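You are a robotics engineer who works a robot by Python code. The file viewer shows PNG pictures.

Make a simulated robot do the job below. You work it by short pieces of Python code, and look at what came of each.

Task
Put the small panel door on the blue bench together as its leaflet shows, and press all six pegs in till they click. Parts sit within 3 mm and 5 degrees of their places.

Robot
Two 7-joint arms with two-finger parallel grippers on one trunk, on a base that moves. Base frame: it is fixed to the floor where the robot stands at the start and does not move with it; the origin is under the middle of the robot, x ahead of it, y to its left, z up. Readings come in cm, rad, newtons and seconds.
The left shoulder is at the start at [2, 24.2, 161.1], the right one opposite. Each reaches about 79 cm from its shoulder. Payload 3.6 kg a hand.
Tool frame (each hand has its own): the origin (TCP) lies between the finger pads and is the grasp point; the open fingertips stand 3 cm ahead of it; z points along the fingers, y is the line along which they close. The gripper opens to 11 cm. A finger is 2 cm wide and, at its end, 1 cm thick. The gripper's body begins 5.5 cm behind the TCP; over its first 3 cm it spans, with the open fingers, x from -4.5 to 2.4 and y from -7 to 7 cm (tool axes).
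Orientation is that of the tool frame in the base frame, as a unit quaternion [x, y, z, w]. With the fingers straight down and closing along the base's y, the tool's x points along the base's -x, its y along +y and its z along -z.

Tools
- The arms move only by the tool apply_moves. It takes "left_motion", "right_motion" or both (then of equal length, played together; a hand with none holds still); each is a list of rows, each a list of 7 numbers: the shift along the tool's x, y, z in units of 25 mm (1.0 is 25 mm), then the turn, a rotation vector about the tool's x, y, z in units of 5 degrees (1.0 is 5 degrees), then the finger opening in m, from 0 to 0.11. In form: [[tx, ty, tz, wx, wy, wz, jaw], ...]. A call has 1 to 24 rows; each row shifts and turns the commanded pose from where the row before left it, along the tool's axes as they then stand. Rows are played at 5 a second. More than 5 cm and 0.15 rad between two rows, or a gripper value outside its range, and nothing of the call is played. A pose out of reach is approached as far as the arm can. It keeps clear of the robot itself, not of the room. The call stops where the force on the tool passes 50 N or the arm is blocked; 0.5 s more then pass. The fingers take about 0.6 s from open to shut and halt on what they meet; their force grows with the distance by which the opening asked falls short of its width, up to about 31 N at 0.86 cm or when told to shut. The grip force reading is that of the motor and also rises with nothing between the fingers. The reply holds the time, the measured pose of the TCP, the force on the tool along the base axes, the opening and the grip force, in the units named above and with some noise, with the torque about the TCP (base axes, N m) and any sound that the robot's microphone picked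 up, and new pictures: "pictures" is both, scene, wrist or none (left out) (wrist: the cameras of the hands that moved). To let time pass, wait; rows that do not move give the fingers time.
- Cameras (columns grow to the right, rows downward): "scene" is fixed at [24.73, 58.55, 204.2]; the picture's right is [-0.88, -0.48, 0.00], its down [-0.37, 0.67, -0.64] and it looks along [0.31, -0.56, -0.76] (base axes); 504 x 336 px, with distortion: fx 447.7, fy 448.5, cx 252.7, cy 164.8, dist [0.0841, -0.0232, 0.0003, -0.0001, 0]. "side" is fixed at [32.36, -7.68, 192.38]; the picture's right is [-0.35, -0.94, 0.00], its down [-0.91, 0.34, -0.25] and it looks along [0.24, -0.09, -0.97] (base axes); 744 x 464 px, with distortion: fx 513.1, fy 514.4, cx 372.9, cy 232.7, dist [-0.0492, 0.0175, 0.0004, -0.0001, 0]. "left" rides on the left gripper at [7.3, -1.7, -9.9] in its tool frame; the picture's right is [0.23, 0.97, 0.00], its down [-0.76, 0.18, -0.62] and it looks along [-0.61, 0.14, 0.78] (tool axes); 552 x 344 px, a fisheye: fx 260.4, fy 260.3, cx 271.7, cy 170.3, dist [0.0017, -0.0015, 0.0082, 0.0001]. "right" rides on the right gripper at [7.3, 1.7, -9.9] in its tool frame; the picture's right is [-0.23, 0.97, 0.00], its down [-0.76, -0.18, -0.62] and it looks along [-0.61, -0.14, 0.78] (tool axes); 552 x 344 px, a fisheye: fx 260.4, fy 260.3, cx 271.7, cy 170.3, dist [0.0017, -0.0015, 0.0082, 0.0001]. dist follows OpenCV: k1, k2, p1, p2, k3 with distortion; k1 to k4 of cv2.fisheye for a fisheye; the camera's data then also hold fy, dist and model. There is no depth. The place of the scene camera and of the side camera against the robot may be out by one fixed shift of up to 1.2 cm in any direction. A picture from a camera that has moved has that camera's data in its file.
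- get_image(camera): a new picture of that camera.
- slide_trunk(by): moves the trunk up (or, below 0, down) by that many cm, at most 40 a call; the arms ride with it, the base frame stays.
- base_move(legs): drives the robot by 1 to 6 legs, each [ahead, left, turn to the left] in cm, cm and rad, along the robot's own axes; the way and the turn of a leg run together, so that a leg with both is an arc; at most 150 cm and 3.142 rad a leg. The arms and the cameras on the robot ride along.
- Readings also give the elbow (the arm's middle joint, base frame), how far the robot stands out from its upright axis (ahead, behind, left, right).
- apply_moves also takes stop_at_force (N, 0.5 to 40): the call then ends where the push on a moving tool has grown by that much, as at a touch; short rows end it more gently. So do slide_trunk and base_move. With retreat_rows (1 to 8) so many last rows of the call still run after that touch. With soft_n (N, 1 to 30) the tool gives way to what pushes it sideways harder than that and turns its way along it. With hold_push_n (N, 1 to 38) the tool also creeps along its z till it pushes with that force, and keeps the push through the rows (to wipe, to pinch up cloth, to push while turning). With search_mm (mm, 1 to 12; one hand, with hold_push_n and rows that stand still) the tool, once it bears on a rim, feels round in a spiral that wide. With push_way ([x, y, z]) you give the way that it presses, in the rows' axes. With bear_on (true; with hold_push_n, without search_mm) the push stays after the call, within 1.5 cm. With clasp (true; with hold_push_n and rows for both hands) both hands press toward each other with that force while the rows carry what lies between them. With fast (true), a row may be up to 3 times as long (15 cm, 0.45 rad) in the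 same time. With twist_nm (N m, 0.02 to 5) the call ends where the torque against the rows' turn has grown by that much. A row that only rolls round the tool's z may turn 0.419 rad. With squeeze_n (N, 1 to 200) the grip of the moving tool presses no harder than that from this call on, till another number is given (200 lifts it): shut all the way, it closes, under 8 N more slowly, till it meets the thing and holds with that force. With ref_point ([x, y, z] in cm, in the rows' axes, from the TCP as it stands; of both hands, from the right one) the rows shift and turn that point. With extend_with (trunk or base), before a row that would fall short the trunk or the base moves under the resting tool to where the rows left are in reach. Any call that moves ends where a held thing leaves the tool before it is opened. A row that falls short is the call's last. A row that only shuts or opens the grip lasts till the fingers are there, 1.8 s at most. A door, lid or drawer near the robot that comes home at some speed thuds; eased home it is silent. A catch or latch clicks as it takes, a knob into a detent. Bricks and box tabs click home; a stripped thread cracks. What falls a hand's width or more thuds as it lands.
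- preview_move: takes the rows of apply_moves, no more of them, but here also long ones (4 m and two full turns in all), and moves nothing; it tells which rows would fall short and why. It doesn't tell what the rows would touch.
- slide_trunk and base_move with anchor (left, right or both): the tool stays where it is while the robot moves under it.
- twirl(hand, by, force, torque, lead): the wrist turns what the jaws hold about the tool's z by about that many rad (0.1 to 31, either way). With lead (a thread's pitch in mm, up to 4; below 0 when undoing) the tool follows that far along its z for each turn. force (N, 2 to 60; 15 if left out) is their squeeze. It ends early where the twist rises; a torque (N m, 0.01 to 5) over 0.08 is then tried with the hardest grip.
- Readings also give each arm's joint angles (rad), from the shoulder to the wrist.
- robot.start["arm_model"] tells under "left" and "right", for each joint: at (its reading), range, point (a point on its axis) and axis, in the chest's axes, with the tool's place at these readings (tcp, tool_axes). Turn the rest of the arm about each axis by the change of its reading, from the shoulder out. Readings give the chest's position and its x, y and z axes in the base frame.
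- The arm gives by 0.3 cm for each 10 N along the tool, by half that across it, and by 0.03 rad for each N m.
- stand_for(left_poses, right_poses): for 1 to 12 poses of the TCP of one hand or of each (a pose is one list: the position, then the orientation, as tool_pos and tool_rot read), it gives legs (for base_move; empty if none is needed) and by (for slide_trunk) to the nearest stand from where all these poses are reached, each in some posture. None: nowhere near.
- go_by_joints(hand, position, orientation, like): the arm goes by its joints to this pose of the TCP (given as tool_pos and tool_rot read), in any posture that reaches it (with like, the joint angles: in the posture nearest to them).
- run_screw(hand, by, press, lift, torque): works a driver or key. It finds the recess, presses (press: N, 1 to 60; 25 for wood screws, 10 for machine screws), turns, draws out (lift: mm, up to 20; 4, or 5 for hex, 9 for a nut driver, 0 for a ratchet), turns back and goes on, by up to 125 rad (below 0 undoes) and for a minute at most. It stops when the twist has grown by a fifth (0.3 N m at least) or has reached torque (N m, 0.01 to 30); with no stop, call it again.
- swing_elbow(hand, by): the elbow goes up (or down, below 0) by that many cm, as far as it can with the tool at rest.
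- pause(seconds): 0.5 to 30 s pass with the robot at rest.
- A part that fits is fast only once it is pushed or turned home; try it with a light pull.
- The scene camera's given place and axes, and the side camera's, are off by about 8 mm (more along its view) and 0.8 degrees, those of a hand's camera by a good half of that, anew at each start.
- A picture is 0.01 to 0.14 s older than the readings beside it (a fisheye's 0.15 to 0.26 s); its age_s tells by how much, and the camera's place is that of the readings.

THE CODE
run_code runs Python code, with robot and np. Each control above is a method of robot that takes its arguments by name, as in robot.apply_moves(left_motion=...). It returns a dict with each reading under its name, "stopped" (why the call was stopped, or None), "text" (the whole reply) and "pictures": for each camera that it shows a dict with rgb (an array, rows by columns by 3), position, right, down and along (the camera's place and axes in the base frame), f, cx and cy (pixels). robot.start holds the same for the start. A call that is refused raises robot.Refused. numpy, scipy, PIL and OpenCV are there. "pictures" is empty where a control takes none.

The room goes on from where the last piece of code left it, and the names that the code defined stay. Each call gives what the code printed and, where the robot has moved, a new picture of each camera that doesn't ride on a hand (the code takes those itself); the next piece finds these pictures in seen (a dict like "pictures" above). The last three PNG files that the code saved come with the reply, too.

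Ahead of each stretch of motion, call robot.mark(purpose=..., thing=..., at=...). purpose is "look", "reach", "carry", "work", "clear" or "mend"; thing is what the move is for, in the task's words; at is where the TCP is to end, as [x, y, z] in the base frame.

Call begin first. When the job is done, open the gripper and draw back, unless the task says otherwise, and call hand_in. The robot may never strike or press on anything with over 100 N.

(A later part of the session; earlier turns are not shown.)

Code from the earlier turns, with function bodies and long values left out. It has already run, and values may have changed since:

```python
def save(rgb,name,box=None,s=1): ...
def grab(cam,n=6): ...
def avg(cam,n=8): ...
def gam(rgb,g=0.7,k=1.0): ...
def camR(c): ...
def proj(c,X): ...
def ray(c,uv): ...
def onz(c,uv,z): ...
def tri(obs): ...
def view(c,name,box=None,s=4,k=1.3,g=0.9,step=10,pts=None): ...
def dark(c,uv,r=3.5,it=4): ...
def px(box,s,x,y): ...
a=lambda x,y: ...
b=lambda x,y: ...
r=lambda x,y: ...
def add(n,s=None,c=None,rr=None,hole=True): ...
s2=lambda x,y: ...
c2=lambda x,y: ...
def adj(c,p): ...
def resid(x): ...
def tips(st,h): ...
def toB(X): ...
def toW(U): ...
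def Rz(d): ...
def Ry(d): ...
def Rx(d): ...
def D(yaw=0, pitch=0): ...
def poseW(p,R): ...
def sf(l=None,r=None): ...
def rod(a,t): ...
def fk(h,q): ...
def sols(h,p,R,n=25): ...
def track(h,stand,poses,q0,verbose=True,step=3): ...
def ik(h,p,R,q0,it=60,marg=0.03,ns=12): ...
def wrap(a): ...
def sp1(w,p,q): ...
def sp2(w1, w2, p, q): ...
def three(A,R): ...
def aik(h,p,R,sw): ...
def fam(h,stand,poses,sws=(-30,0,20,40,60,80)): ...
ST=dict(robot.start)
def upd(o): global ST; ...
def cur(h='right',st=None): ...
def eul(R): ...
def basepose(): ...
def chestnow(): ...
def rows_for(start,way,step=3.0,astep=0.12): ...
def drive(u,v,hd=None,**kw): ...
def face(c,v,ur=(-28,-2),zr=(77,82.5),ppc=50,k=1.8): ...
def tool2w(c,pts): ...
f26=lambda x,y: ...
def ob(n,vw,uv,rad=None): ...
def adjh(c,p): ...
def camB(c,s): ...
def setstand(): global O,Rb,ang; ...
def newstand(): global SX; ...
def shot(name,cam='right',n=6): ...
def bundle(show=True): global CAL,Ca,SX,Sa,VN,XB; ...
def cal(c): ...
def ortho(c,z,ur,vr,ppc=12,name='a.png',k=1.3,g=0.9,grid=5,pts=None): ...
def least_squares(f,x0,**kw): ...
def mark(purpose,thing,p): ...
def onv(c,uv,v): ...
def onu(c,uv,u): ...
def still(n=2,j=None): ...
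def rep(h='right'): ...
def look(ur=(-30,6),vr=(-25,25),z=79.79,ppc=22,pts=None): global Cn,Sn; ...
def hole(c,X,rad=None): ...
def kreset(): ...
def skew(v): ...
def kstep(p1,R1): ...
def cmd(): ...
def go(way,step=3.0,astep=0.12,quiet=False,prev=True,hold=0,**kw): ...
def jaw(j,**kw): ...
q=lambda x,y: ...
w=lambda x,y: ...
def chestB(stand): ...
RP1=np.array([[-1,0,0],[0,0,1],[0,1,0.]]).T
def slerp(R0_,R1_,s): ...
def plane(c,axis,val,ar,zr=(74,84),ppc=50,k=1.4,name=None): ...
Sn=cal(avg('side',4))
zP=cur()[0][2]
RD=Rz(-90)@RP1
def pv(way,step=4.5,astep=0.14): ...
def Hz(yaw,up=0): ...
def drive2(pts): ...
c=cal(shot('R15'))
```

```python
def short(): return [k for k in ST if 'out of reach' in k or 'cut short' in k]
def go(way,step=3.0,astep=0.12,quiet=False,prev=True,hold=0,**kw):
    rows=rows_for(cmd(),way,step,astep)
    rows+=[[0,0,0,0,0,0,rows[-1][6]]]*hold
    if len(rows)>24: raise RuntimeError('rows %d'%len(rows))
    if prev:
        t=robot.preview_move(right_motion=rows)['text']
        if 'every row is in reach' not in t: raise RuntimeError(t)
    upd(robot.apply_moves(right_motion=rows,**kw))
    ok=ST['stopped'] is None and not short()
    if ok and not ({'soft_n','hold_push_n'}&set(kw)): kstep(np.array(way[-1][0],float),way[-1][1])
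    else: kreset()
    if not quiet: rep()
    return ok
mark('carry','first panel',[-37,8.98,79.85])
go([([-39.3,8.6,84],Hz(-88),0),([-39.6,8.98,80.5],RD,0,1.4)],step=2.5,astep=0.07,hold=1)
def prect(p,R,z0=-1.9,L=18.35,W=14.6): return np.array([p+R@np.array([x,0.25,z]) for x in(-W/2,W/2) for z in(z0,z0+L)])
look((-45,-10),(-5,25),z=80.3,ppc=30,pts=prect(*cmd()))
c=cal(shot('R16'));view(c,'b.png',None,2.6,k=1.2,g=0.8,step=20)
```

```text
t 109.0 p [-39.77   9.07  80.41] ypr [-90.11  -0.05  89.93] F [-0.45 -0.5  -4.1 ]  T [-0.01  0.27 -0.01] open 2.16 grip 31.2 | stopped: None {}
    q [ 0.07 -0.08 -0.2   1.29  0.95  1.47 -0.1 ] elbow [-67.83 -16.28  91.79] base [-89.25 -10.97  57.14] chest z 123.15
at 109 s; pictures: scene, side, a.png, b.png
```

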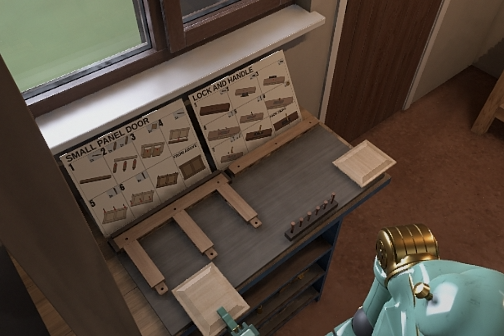

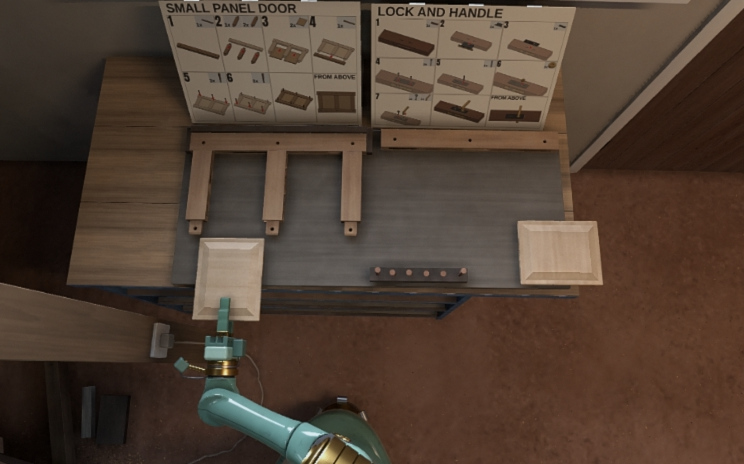

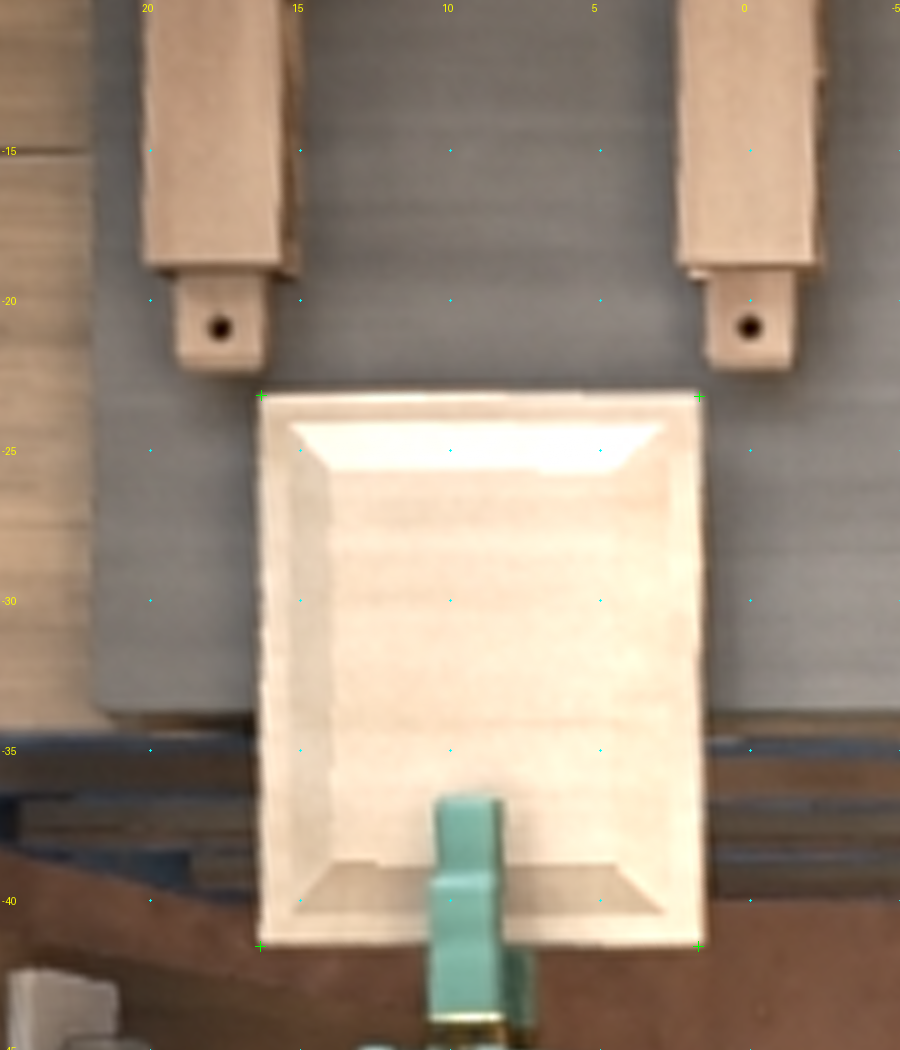

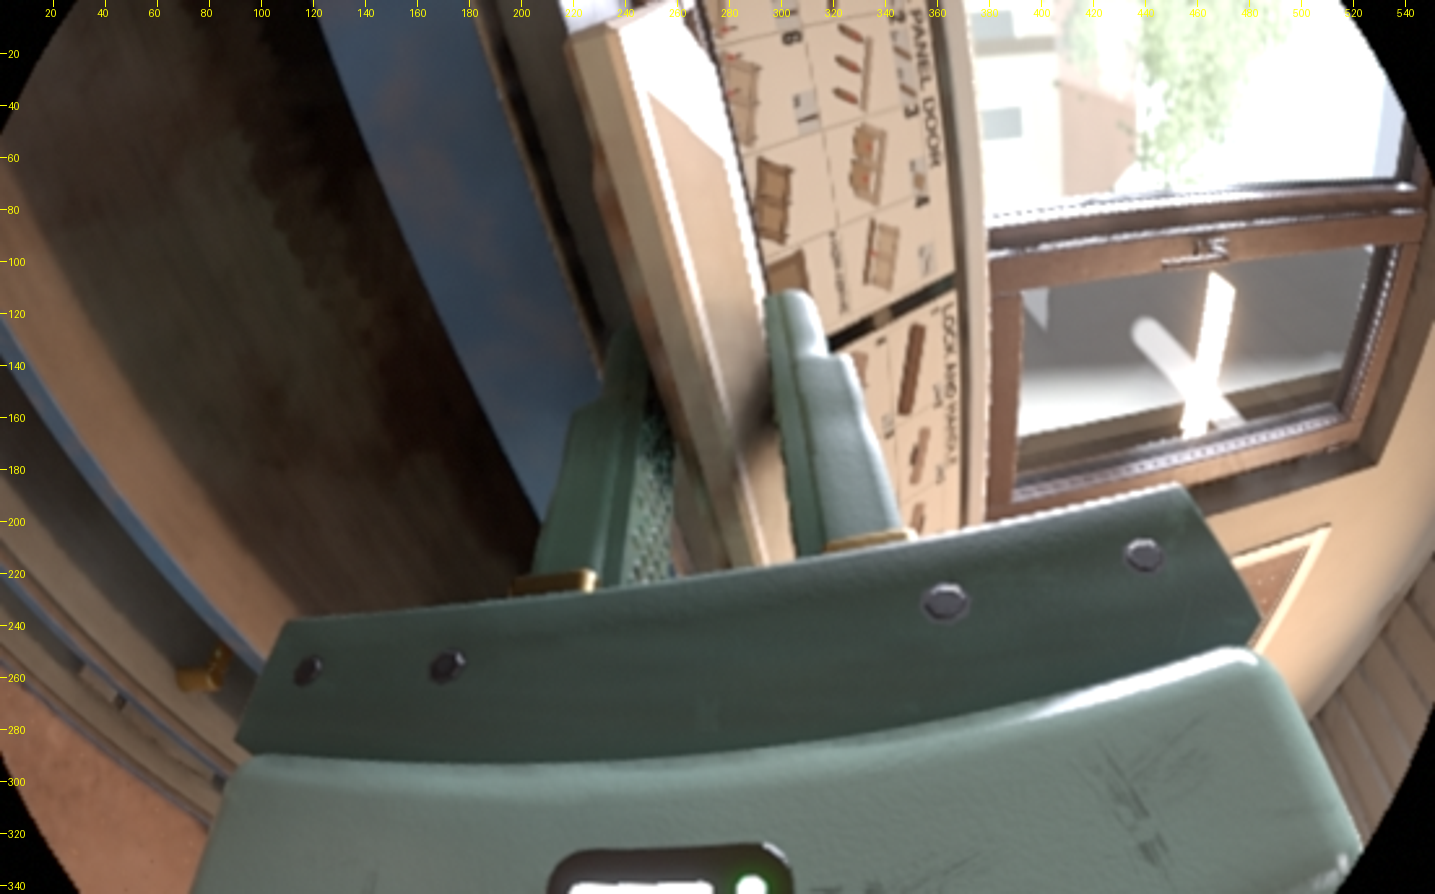

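```python
p,R=cmd()
mark('carry','first panel',[-36.9,p[1],79.85])
go([([-39.2,p[1],79.9],R,0,0.4),([-36.9,p[1],79.85],R,0)],step=0.45,stop_at_force=8,hold=2)
look((-45,-10),(-5,25),z=79.75,ppc=30,pts=prect(*cmd()))
import os;os.remove('b.png')
bp=basepose();stn=(bp[0],bp[1],bp[2],123.2)
for Rv,nm in [(D(180),'180'),(D(0),'0'),(D(-90),'-90'),(Ry(-15)@D(180),'180p15'),(Ry(-15)@D(0),'0p15'),(Ry(-15)@D(-90),'-90p15')]:
    print(nm);fam('right',stn,[([-40.5,8.9,82],Rv),([-20.6,8.9,82],Rv)],(-20,0,20,40))
    pv([([-43,9,79.8],RD,2.8),([-44,9,82.5],Rv,6),([-20.6,9,81.9],Rv,6)],step=5,astep=0.15)
```

```text
t 111.2 p [-36.98   8.87  79.71] ypr [-90.07   0.09  90.13] F [-0.47 -0.72 -1.7 ] mean [-0.11 -0.26 -2.27] T [-0.06  0.2   0.01] open 2.15 grip 30.9 | stopped: None {}
    q [ 0.12 -0.04 -0.18  1.23  0.99  1.44 -0.06] elbow [-65.58 -15.42  91.7 ] base [-89.25 -10.97  57.14] chest z 123.15
180
[-40.5   8.9  82. ]    d 44  | +1  1.9, 2.5,-0.4;  2.2, 2.5,-0.2;  2.5, 2.4, 0.2;       --      ;  | -1  0.6,-2.5,-1.6;  1.0,-2.5,-1.3;  1.3,-2.4,-1.1;  1.4,-2.2,-1.0; 
[-20.6   8.9  82. ]    d 57  | +1  2.2, 1.9,-0.2;  2.5, 2.0,-0.1;       --      ;       --      ;  | -1  0.3,-1.9,-2.1;  0.7,-2.0,-1.9;  1.0,-1.9,-1.8;  1.2,-1.8,-1.7; 
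21 every row is in reach
0
[-40.5   8.9  82. ]    d 44  | +1  1.9, 2.5, 2.8;       --      ;  2.5, 2.4,-2.9;       --      ;  | -1  0.6,-2.5, 1.5;  1.0,-2.5, 1.9;  1.3,-2.4, 2.1;  1.4,-2.2, 2.2; 
[-20.6   8.9  82. ]    d 57  | +1  2.2, 1.9, 2.9;       --      ;       --      ;       --      ;  | -1  0.4,-1.9, 1.1;  0.7,-2.0, 1.2;  1.0,-1.9, 1.3;  1.2,-1.8, 1.4; 
21 right hand would fall short: row 21 (row 21: joint 5, 7 at its end (1 is at the shoulder); short by 2.3 cm and 0.017 rad; another posture of the arm reaches the last pose; with extend_with the robot looks for a place from which th
-90
[-40.5   8.9  82. ]    d 44  | +1  1.9, 2.5,-2.0;  2.2, 2.5,-1.7;  2.5, 2.4,-1.4;       --      ;  | -1       --      ;  1.0,-2.5,-2.8;  1.3,-2.4,-2.6;  1.4,-2.2,-2.5; 
[-20.6   8.9  82. ]    d 57  | +1  2.2, 1.9,-1.8;  2.5, 2.0,-1.6;       --      ;       --      ;  | -1  0.4,-1.9, 2.6;  0.7,-2.0, 2.8;  1.0,-1.9, 2.9;       --      ; 
18 every row is in reach
180p15
[-40.5   8.9  82. ]    d 41  | +1  2.0, 2.1,-0.1;  2.1, 2.2, 0.1;  2.4, 2.3, 0.3;  2.7, 2.2, 0.7;  | -1  0.3,-2.1,-1.8;  0.6,-2.2,-1.5;  0.9,-2.3,-1.1;  1.1,-2.2,-0.9; 
[-20.6   8.9  82. ]    d 54  | +1  2.2, 1.8,-0.1;  2.5, 1.8, 0.1;  2.7, 1.8, 0.2;       --      ;  | -1  0.2,-1.8,-2.2;  0.5,-1.8,-1.9;  0.7,-1.8,-1.8;  1.0,-1.7,-1.6; 
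21 every row is in reach
0p15
[-40.5   8.9  82. ]    d 41  | +1       --      ;       --      ;  2.4, 2.3,-2.8;  2.7, 2.2,-2.4;  | -1  0.3,-2.1, 1.3;  0.6,-2.2, 1.7;  0.9,-2.3, 2.0;  1.1,-2.2, 2.2; 
[-20.6   8.9  82. ]    d 54  | +1       --      ;       --      ;  2.7, 1.8,-2.9;       --      ;  | -1  0.2,-1.8, 1.0;  0.5,-1.8, 1.2;  0.7,-1.8, 1.4;  1.0,-1.7, 1.5; 
21 every row is in reach
-90p15
[-40.5   8.9  82. ]    d 41  | +1  2.0, 2.1,-1.7;  2.1, 2.2,-1.5;  2.4, 2.3,-1.2;  2.7, 2.2,-0.9;  | -1  0.3,-2.1, 2.9;       --      ;  0.9,-2.3,-2.7;  1.1,-2.2,-2.5; 
[-20.6   8.9  82. ]    d 54  | +1  2.2, 1.8,-1.7;  2.5, 1.8,-1.5;  2.7, 1.8,-1.3;       --      ;  | -1  0.2,-1.8, 2.6;  0.5,-1.8, 2.8;  0.7,-1.8, 3.0;       --      ; 
16 every row is in reach
at 111 s; pictures: scene, side, a.png
```

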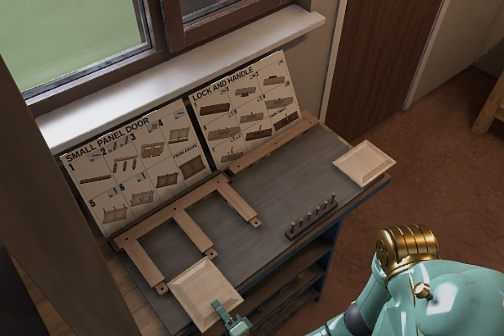

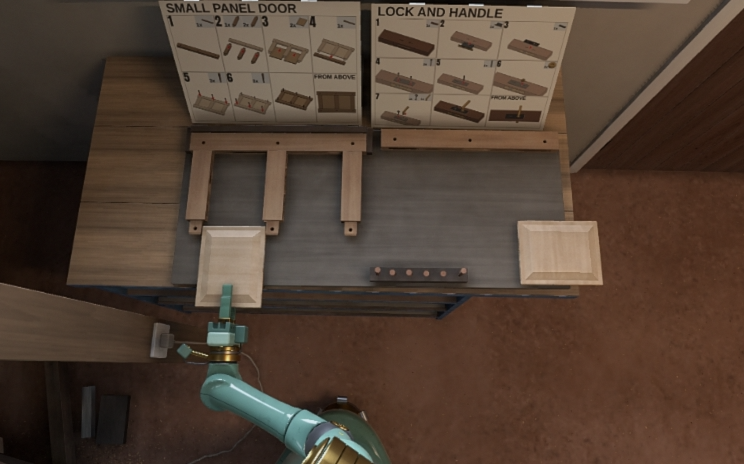

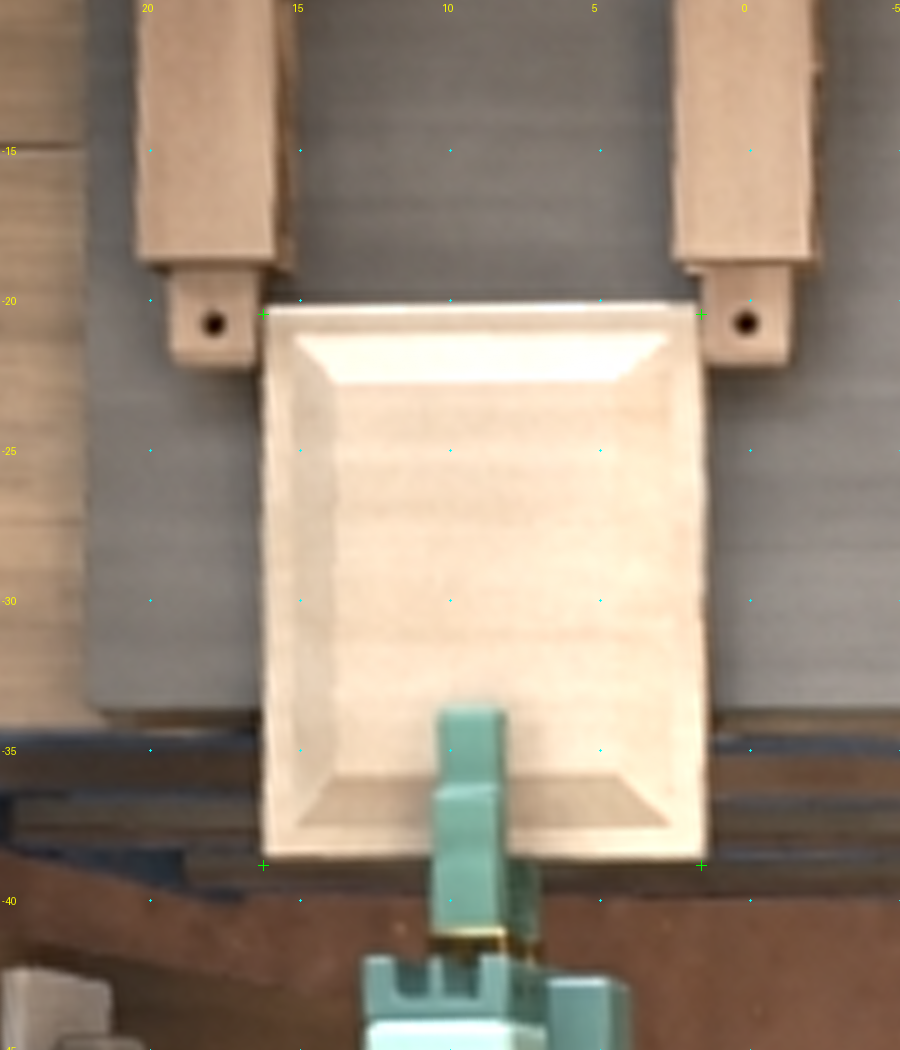

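```python
RPU=Ry(-10)@D(180)
p,R=cmd()
mark('clear','first panel',[-43,p[1],79.8])
jaw(2.8)
mark('reach','first panel',[-40.8,8.95,82.08])
go([([-43,p[1],p[2]],R,2.8,2),([-44.8,8.95,80.8],slerp(R,RPU,0.35),4),([-44,8.95,82],slerp(R,RPU,0.85),6),([-40.8,8.95,82.08],RPU,6)],step=3,astep=0.14,hold=1)
look((-45,-10),(-5,25),z=79.75,ppc=30);
c=cal(shot('R17'));view(c,'b.png',None,2.6,k=1.0,g=0.9,step=20)
```

```text
t 111.8 p [-36.89   8.94  79.84] ypr [-90.18  -0.02  90.11] F [-0.41 -0.05 -0.1 ] mean [ 0.18 -0.16 -1.09] T [0.01 0.03 0.03] open 2.79 grip 0.0 | stopped: None {}
    q [ 0.12 -0.04 -0.18  1.23  0.99  1.44 -0.06] elbow [-65.54 -15.7   92.02] base [-89.25 -10.97  57.14] chest z 123.16
t 116.4 p [-40.93   9.14  82.27] ypr [-179.89  -10.3     0.17] F [0.09 0.04 0.2 ]  T [0.02 0.01 0.01] open 5.96 grip 0.1 | stopped: None {}
    q [ 0.29 -0.09  0.17  1.8   2.03  2.31 -0.1 ] elbow [-63.1  -10.82  92.68] base [-89.25 -10.97  57.14] chest z 123.16
at 116 s; pictures: scene, side, a.png, b.png
```

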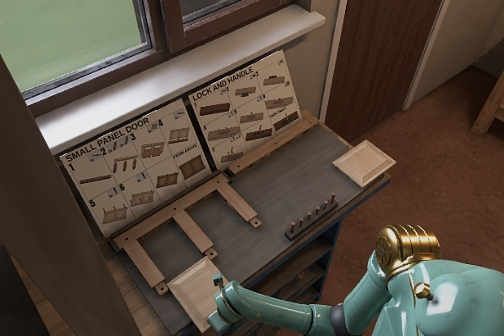

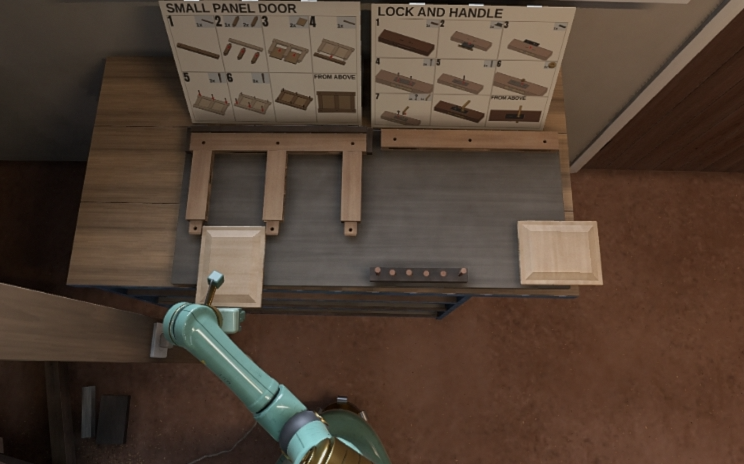

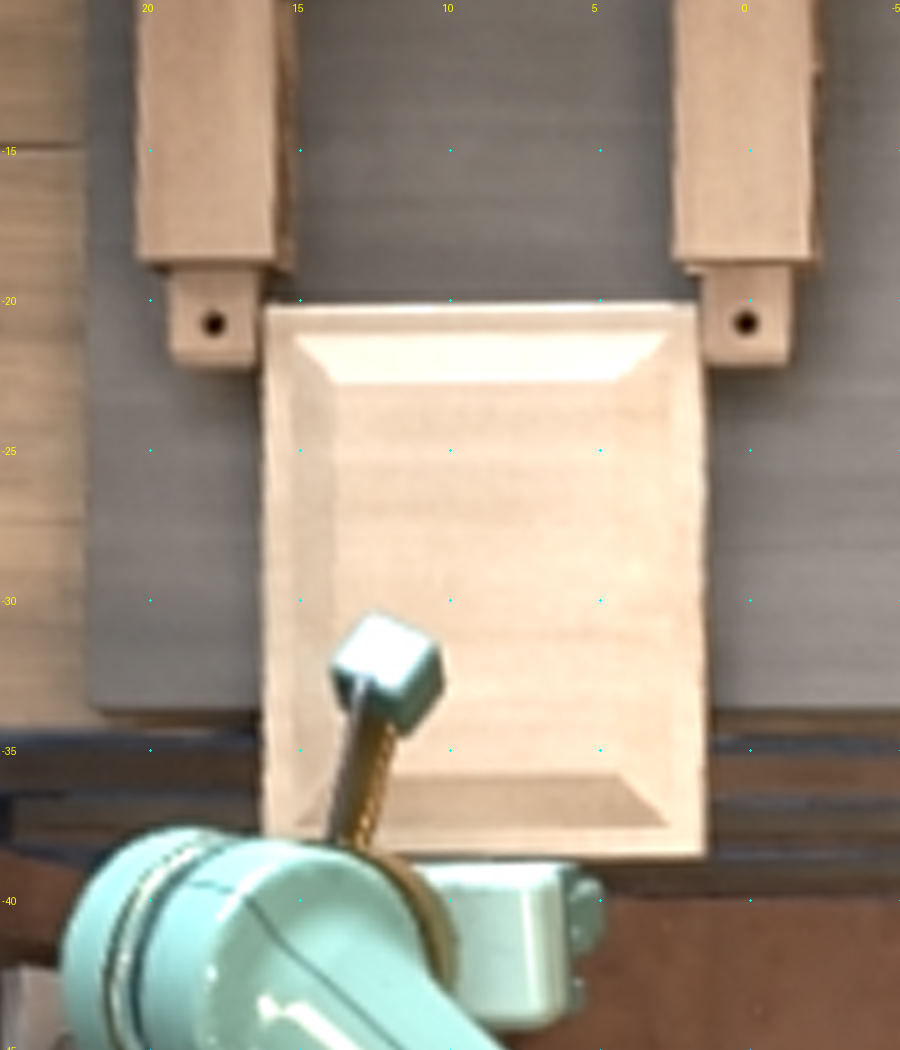

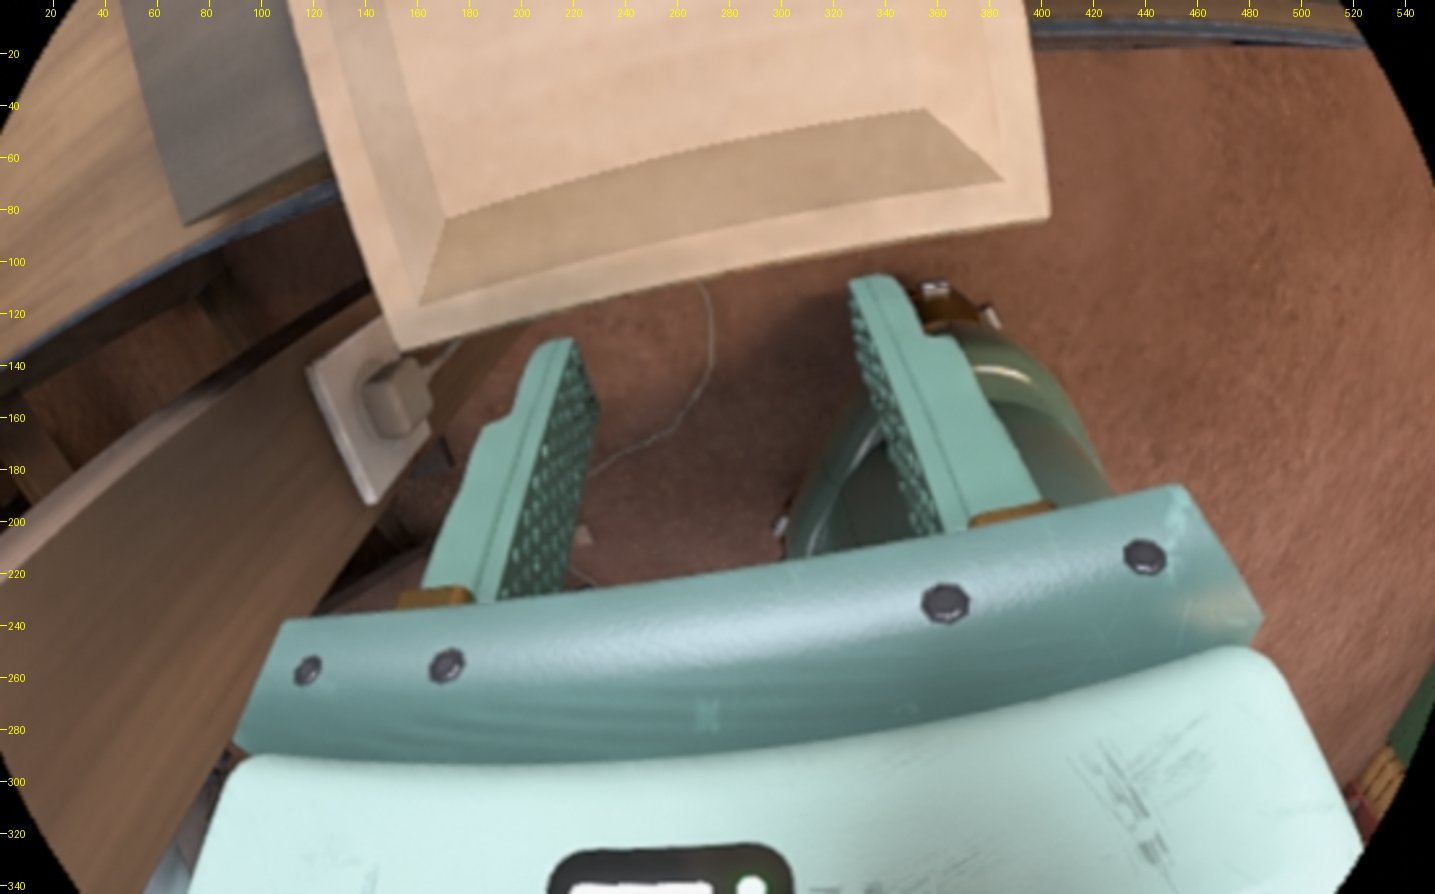

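```python
mark('work','first panel into the grooves',[-20.7,9.0,82.08])
go([([-37.5,9.0,82.08],RPU,6,0.5),([-22.5,9.0,82.08],RPU,6,1.3),([-20.5,9.0,82.08],RPU,6,0.4)],stop_at_force=9)
look((-35,5),(-25,25),z=79.75,ppc=24);
for X in ([-20.7,17.8,79.82],[-20.7,0,79.82],[-20.7,-17.7,79.82]): print(X,hole(Sn,X),hole(Cn,X))
c=cal(shot('R18'));ortho(c,80.0,(-26,-10),(-5,25),40,'b.png',k=1,grid=1)
```

```text
t 125.5 p [-20.95   9.15  81.95] ypr [-179.91   -9.68   -0.07] F [-4.74 -0.24  0.5 ]  T [-0.01  0.07  0.02] open 5.96 grip 0.0 | stopped: stopped in row 24 (right hand): the force on the tool changed by as much as was asked; the commanded pose now lies on the row's line, as far along as the tool got {'stopped in row 24 (right hand)': "the force on the tool changed by as much as was asked; the commanded pose now lies on the row's line, as far along as the tool got"}
    q [ 0.76  0.17  0.46  1.03  2.33  1.86 -0.08] elbow [-49.1   -5.54 100.44] base [-89.24 -10.97  57.14] chest z 123.13
[-20.7, 17.8, 79.82] [-20.95  19.17] [-20.78  17.88]
[-20.7, 0, 79.82] [-20.78   0.1 ] [-21.72   1.64]
[-20.7, -17.7, 79.82] [-20.76 -17.73] [-20.78 -17.71]
at 126 s; pictures: scene, side, a.png, b.png
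```

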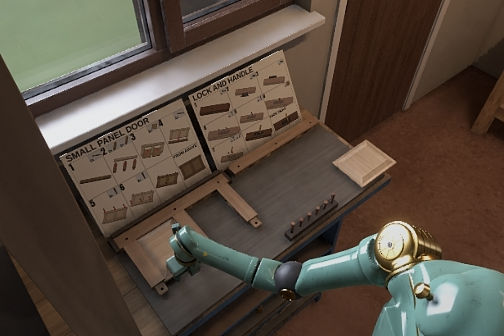

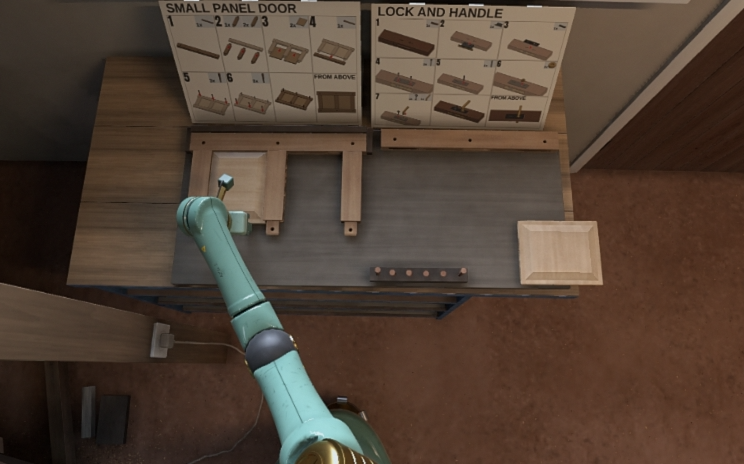

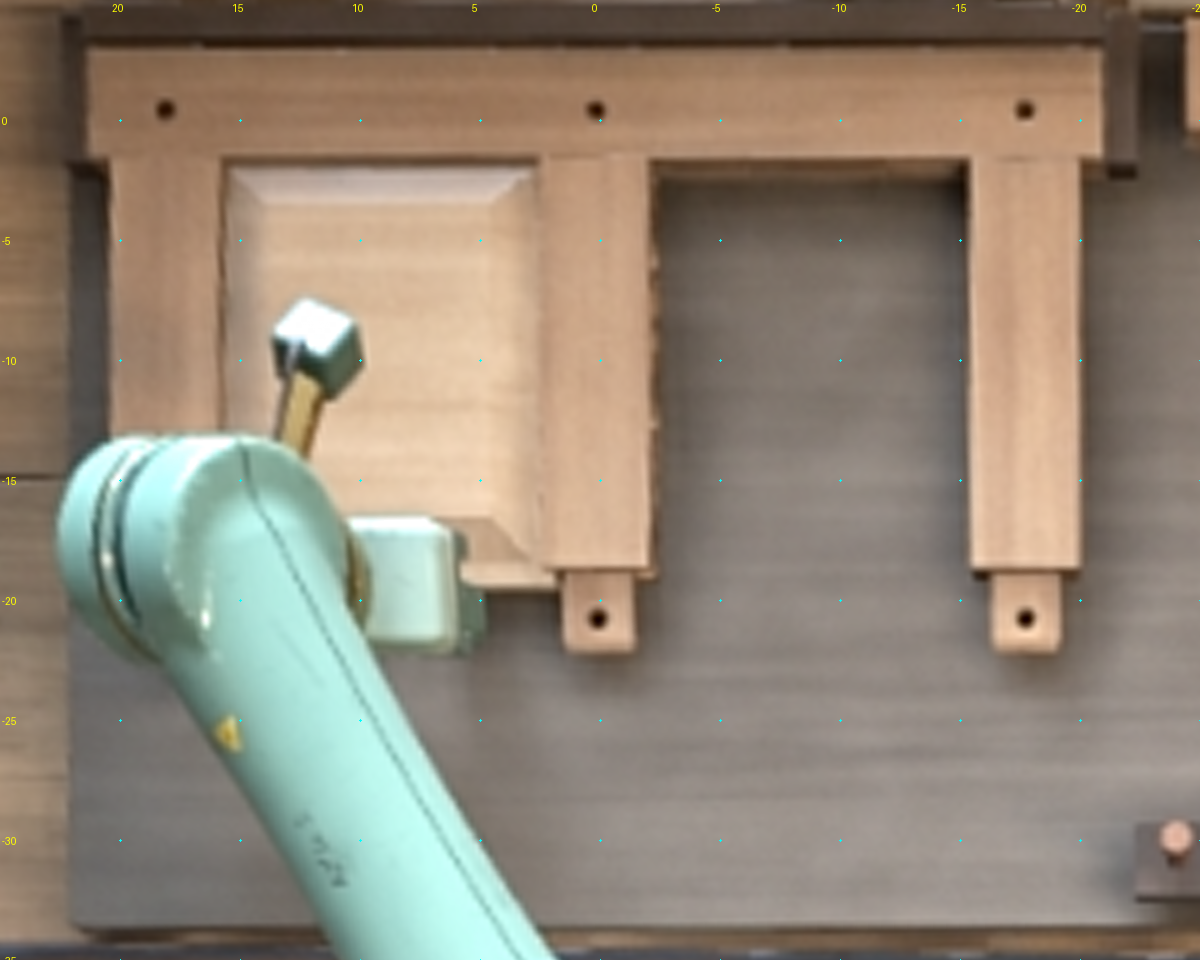

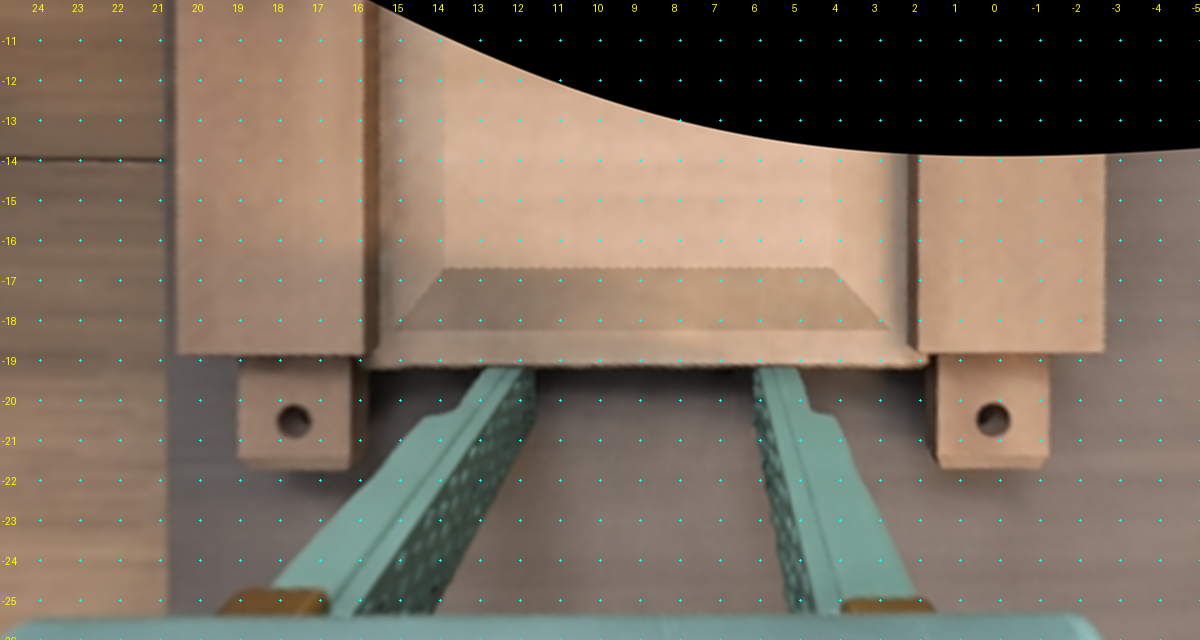

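```python
mark('clear','first panel',[-30,6,90])
go([([-22.2,9,83.2],RPU,6),([-30,6,90],Ry(-25)@D(200),5)],step=3.5,astep=0.14)
def jplan(p,R,sw,br=-1,show=True):
    c,Rc=chestnow();o=[x for x in aik('right',Rc.T@(np.array(p,float)-c),Rc.T@R,sw) if x[0][5]*br>0 and x[0][1]<1.57]
    qg=o[0][0];q0=np.array(ST['right_joint angles']);p0=cur()[0];print(q0,qg)
    for s in np.linspace(0,1,9):
        t,R_,P_,A_=fk('right',q0*(1-s)+qg*s);t=Rc@t+c;d=np.array(p)-p0;l=np.clip((t-p0)@d/(d@d),0,1)
        if show: print(t,'off %.0f'%np.linalg.norm(t-p0-l*d),'dir',Rc@R_[:,2],'wrist',Rc@P_[5]+c,'elbow',Rc@P_[3]+c)
    return qg
qg=jplan([-46,-11,88],RP1,18)
```

```text
t 127.0 p [-29.68   6.06  89.63] ypr [-158.24  -23.81    8.98] F [-0.9   0.94 -0.2 ]  T [-0.01 -0.    0.02] open 4.96 grip 0.1 | stopped: None {}
    q [ 0.37  0.16  0.18  1.85  2.11  2.28 -0.46] elbow [-55.2  -13.02  93.99] base [-89.25 -10.97  57.14] chest z 123.13
[ 0.37  0.16  0.18  1.85  2.11  2.28 -0.46] [-0.29 -0.17  1.06  1.81  2.51 -2.03  0.58]
[-29.79   5.94  89.76] off 0 dir [ 0.43  0.   -0.9 ] wrist [-37.96   5.88 106.92] elbow [-55.4  -13.29  94.03]
[-23.82   2.06  90.27] off 7 dir [ 0.71 -0.04 -0.71] wrist [-37.21   2.76 103.72] elbow [-57.57 -14.84  93.06]
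[-19.81  -0.83  92.2 ] off 12 dir [ 0.9  -0.   -0.44] wrist [-36.9   -0.81 100.5 ] elbow [-59.82 -16.48  92.33]
[-18.37  -2.7   94.74] off 15 dir [ 0.98  0.11 -0.14] wrist [-37.06  -4.85  97.39] elbow [-62.14 -18.2   91.85]
[-19.75  -3.7   96.91] off 16 dir [0.95 0.3  0.13] wrist [-37.75  -9.3   94.5 ] elbow [-64.51 -19.96  91.64]
[-23.83  -4.24  97.76] off 14 dir [0.8  0.52 0.3 ] wrist [-39.   -14.13  91.99] elbow [-66.93 -21.74  91.72]
[-30.09  -5.02  96.59] off 11 dir [0.56 0.75 0.35] wrist [-40.8  -19.26  89.98] elbow [-69.36 -23.51  92.09]
[-37.78  -6.94  93.19] off 6 dir [0.28 0.93 0.24] wrist [-43.15 -24.58  88.62] elbow [-71.8  -25.23  92.75]
[-46.01 -11.    88.  ] off 0 dir [-0.  1.  0.] wrist [-46.01 -30.    88.  ] elbow [-74.22 -26.88  93.7 ]
at 127 s; pictures: scene, side
```

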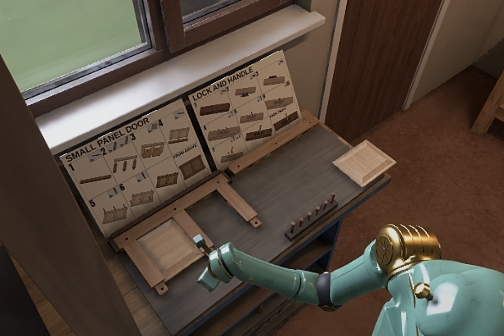

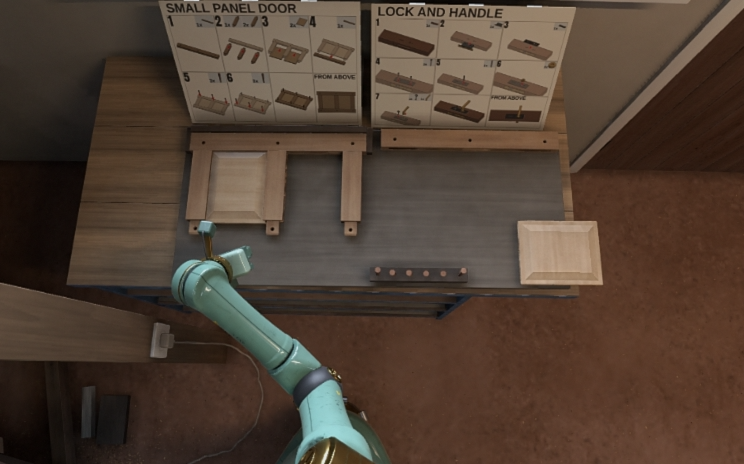

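```python
def gbj(p,R,qg):
    w_=poseW(p,R);upd(robot.go_by_joints(hand='right',position=[float(x) for x in w_[:3]],orientation=[float(x) for x in w_[3:]],like=[float(x) for x in qg]));kreset();rep()
mark('reach','second panel',[-25.4,-72.3,79.85])
gbj([-46,-11,88],RP1,qg)
assert np.linalg.norm(cur()[0]-[-46,-11,88])<1
drive2([(-81.3,-81)])
go([([-29,-80,82],RP1,4),([-25.4,-78.6,79.87],RP1,2.8)],step=3.5,hold=1)
c=cal(shot('R19'))
save(np.vstack([plane(c,'v',-74.1,(-35,-15),(76,83)),plane(c,'v',-71.4,(-35,-15),(76,83))]),'a.png')
Sn=cal(avg('side',4));ortho(Sn,79.65,(-37,-15),(-90,-52),30,'b.png')
```

```text
Traceback (most recent call last):
  File "code54", line 5, in <module>
    gbj([-46,-11,88],RP1,qg)
    ~~~^^^^^^^^^^^^^^^^^^^^^
  File "code54", line 3, in gbj
    w_=poseW(p,R);upd(robot.go_by_joints(hand='right',position=[float(x) for x in w_[:3]],orientation=[float(x) for x in w_[3:]],like=[float(x) for x in qg]));kreset();rep()
                      ~~~~~~~~~~~~~~~~~~^^^^^^^^^^^^^^^^^^^^^^^^^^^^^^^^^^^^^^^^^^^^^^^^^^^^^^^^^^^^^^^^^^^^^^^^^^^^^^^^^^^^^^^^^^^^^^^^^^^^^^^^^^^^^^^^^^^^^
Refused: it found no way there; nothing moved
at 127 s; pictures: scene, side
```

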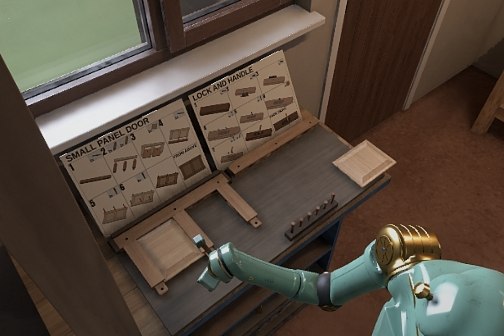

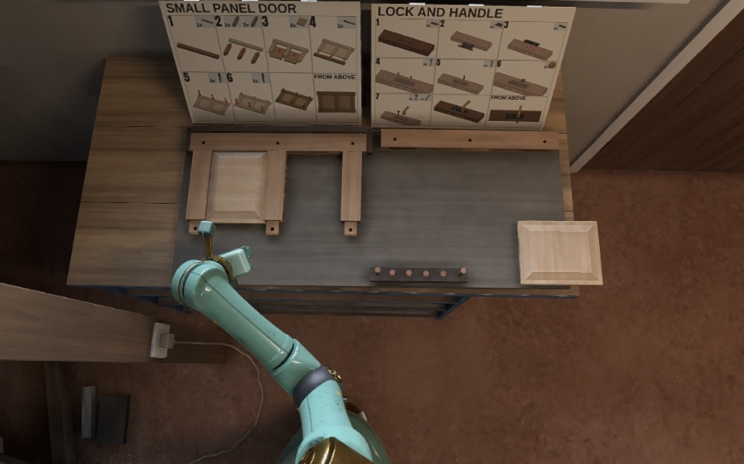

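```python
done=False
for p_,R_,sw_ in [([-45,-9,87],RP1,38),([-43,-10,89],Hz(-15),36),([-38,-9,92],Hz(-25),40)]:
    try:
        qg=jplan(p_,R_,sw_);gbj(p_,R_,qg);done=True;break
    except (robot.Refused,IndexError) as e: print('refused',e)
```

```text
[ 0.37  0.16  0.18  1.85  2.11  2.28 -0.46] [-0.49  0.04  0.73  1.77  2.52 -1.55  0.22]
[-29.79   5.94  89.76] off 0 dir [ 0.43  0.   -0.9 ] wrist [-37.96   5.88 106.92] elbow [-55.4  -13.29  94.03]
[-24.94   1.99  88.95] off 6 dir [ 0.67 -0.05 -0.74] wrist [-37.75   2.97 102.94] elbow [-57.37 -15.84  92.99]
[-21.59  -0.58  89.44] off 10 dir [ 0.86 -0.01 -0.51] wrist [-37.89  -0.41  99.21] elbow [-59.41 -18.49  92.3 ]
[-20.26  -1.84  90.55] off 12 dir [ 0.95  0.13 -0.28] wrist [-38.36  -4.22  95.83] elbow [-61.49 -21.19  91.98]
[-21.24  -2.21  91.57] off 12 dir [ 0.94  0.33 -0.07] wrist [-39.15  -8.43  92.87] elbow [-63.59 -23.92  92.05]
[-24.59  -2.33  91.95] off 10 dir [0.82 0.56 0.08] wrist [-40.25 -12.99  90.44] elbow [-65.69 -26.63  92.49]
[-30.05  -2.99  91.31] off 7 dir [0.61 0.78 0.14] wrist [-41.62 -17.82  88.61] elbow [-67.77 -29.29  93.32]
[-37.1   -4.99  89.59] off 3 dir [0.32 0.94 0.11] wrist [-43.22 -22.85  87.44] elbow [-69.8  -31.87  94.53]
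[-45.01  -9.    87.  ] off 0 dir [0. 1. 0.] wrist [-45.01 -28.    87.  ] elbow [-71.76 -34.32  96.1 ]
t 131.9 p [-44.95  -8.99  86.99] ypr [ 0.04 -0.03 90.16] F [ 0.86 -1.38  0.2 ]  T [ 0.03 -0.02 -0.01] open 4.96 grip 0.0 | stopped: None {}
    q [-0.52  0.07  0.7   1.77  2.54 -1.52  0.19] elbow [-71.17 -35.13  96.56] base [-89.25 -10.97  57.14] chest z 123.1
at 132 s; pictures: scene, side
```

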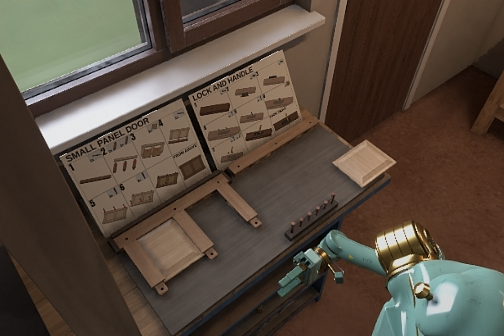

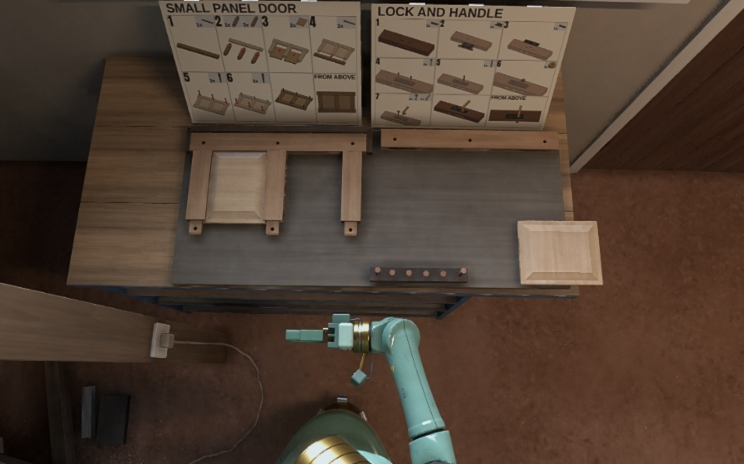

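```python
mark('reach','second panel',[-25.4,-72.3,79.85])
drive2([(-82,-81.5)])
assert cur()[0][1]<-78.5
go([([-29,-79.5,82],RP1,4),([-25.4,-78.6,79.87],RP1,2.8)],step=3.5,hold=1)
c=cal(shot('R19'))
save(np.vstack([plane(c,'v',-74.1,(-35,-15),(76,83)),plane(c,'v',-71.4,(-35,-15),(76,83))]),'a.png')
Sn=cal(avg('side',4));ortho(Sn,79.65,(-37,-15),(-90,-52),30,'b.png')
```

```text
t 137.1 p [-37.52 -79.65  87.  ] ypr [-0.22 -0.09 90.06] F [-0.32 -0.02  0.  ]  T [ 0.06 -0.01 -0.01] open 4.96 grip 0.0 | stopped: None {}
    q [-0.52  0.07  0.7   1.77  2.54 -1.51  0.19] elbow [ -64.24 -105.44   96.52] base [-82.13 -81.53  57.08] chest z 123.07
t 138.7 p [-25.45 -78.63  79.89] ypr [ 0.29  0.06 90.09] F [ 0.26 -0.65 -0.8 ]  T [0.01 0.06 0.01] open 2.78 grip 0.1 | stopped: None {}
    q [-0.11  0.35  0.67  1.04  2.62 -1.74  0.09] elbow [-49.91 -99.84  94.18] base [-82.13 -81.51  57.08] chest z 123.12
at 139 s; pictures: scene, side, a.png, b.png
```

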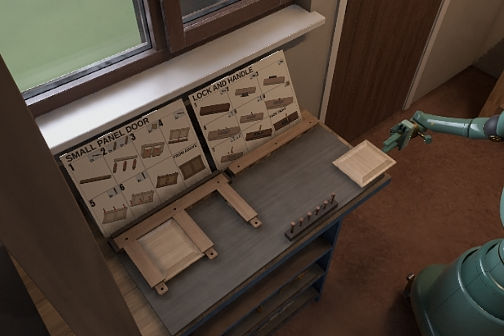

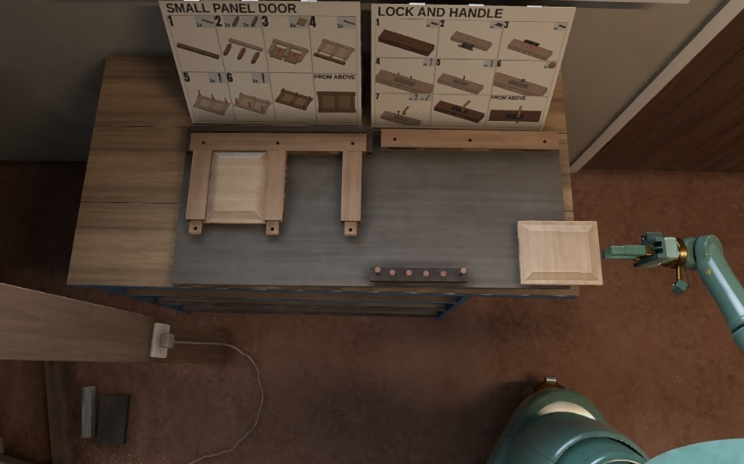

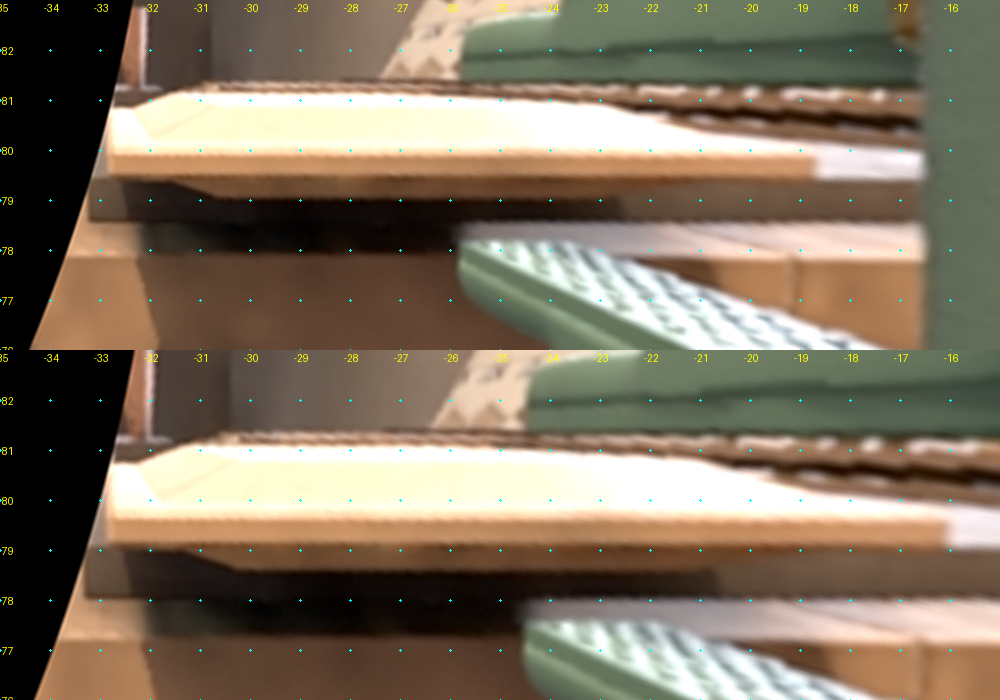

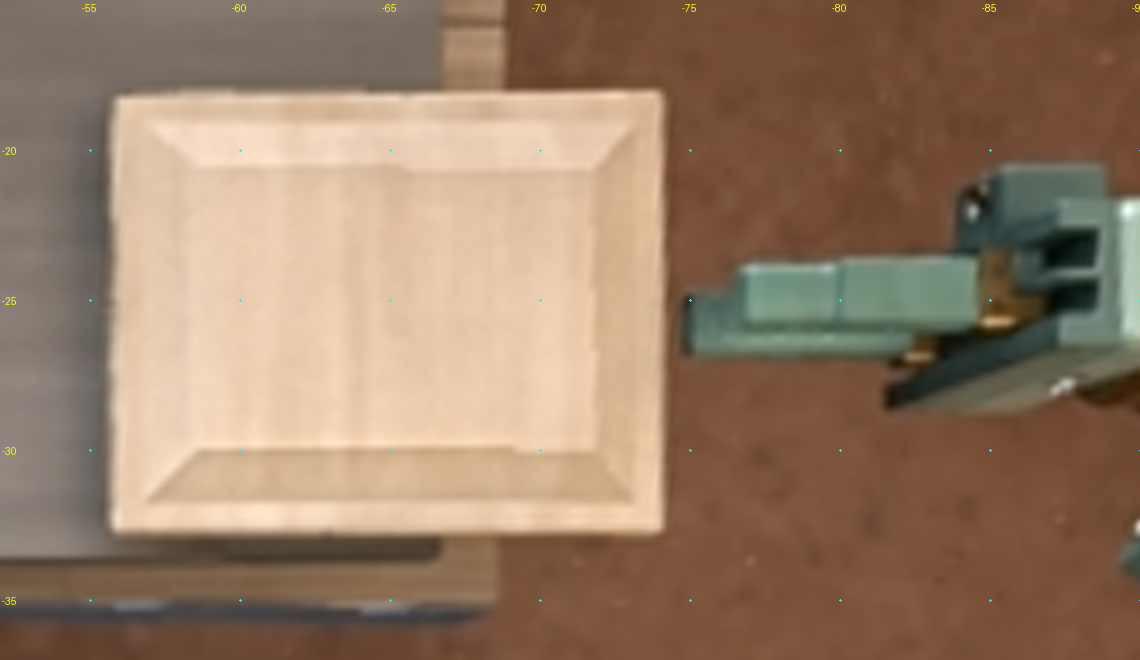

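```python
assert go([([-25.4,-72.25,79.85],RP1,2.8)],step=0.55,stop_at_force=4)
jaw(0);PG=cmd();print(PG[0],eul(PG[1]))
cands={}
for z in (91,93,95):
  for mid,end in [([-20,-69],[-22,-66]),([-18,-68],[-18,-70]),([-20,-62],[-24,-58])]:
    way=[([-25.4,-72.4,82],RP1,0,1.2),([-24,-71.5,88],Hz(-12),0),(mid+[z],Hz(-45),0),(end+[z-1],RD,0)]
    print(z,mid,end,end=' ');pv(way,step=4,astep=0.1);cands[(z,mid[0],mid[1])]=way
```

```text
t 141.6 p [-25.6  -72.11  79.84] ypr [ 0.29  0.06 90.09] F [-0.61  0.19  0.5 ]  T [-0.   -0.04  0.  ] open 2.78 grip 0.1 | stopped: None {}
    q [-0.01  0.29  0.61  1.08  2.48 -1.61  0.07] elbow [-50.27 -96.57  93.59] base [-82.13 -81.51  57.08] chest z 123.12
t 142.1 p [-25.59 -72.1   79.87] ypr [-0.2   0.05 90.17] F [1.53 0.49 3.2 ] mean [ 0.58 -0.27  1.31] T [0.05 0.03 0.05] open 2.17 grip 31.2 | stopped: None {}
    q [-0.02  0.29  0.61  1.09  2.48 -1.59  0.06] elbow [-50.48 -96.27  93.39] base [-82.13 -81.51  57.08] chest z 123.12
[-25.49 -72.18  79.85] [ 0.13  0.02 90.04]
91 [-20, -69] [-22, -66] 19 every row is in reach
91 [-18, -68] [-18, -70] 19 every row is in reach
91 [-20, -62] [-24, -58] 19 every row is in reach
93 [-20, -69] [-22, -66] 19 every row is in reach
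93 [-18, -68] [-18, -70] 19 every row is in reach
93 [-20, -62] [-24, -58] 19 every row is in reach
95 [-20, -69] [-22, -66] 19 every row is in reach
95 [-18, -68] [-18, -70] 19 every row is in reach
95 [-20, -62] [-24, -58] 19 every row is in reach
at 142 s; pictures: scene, side
```

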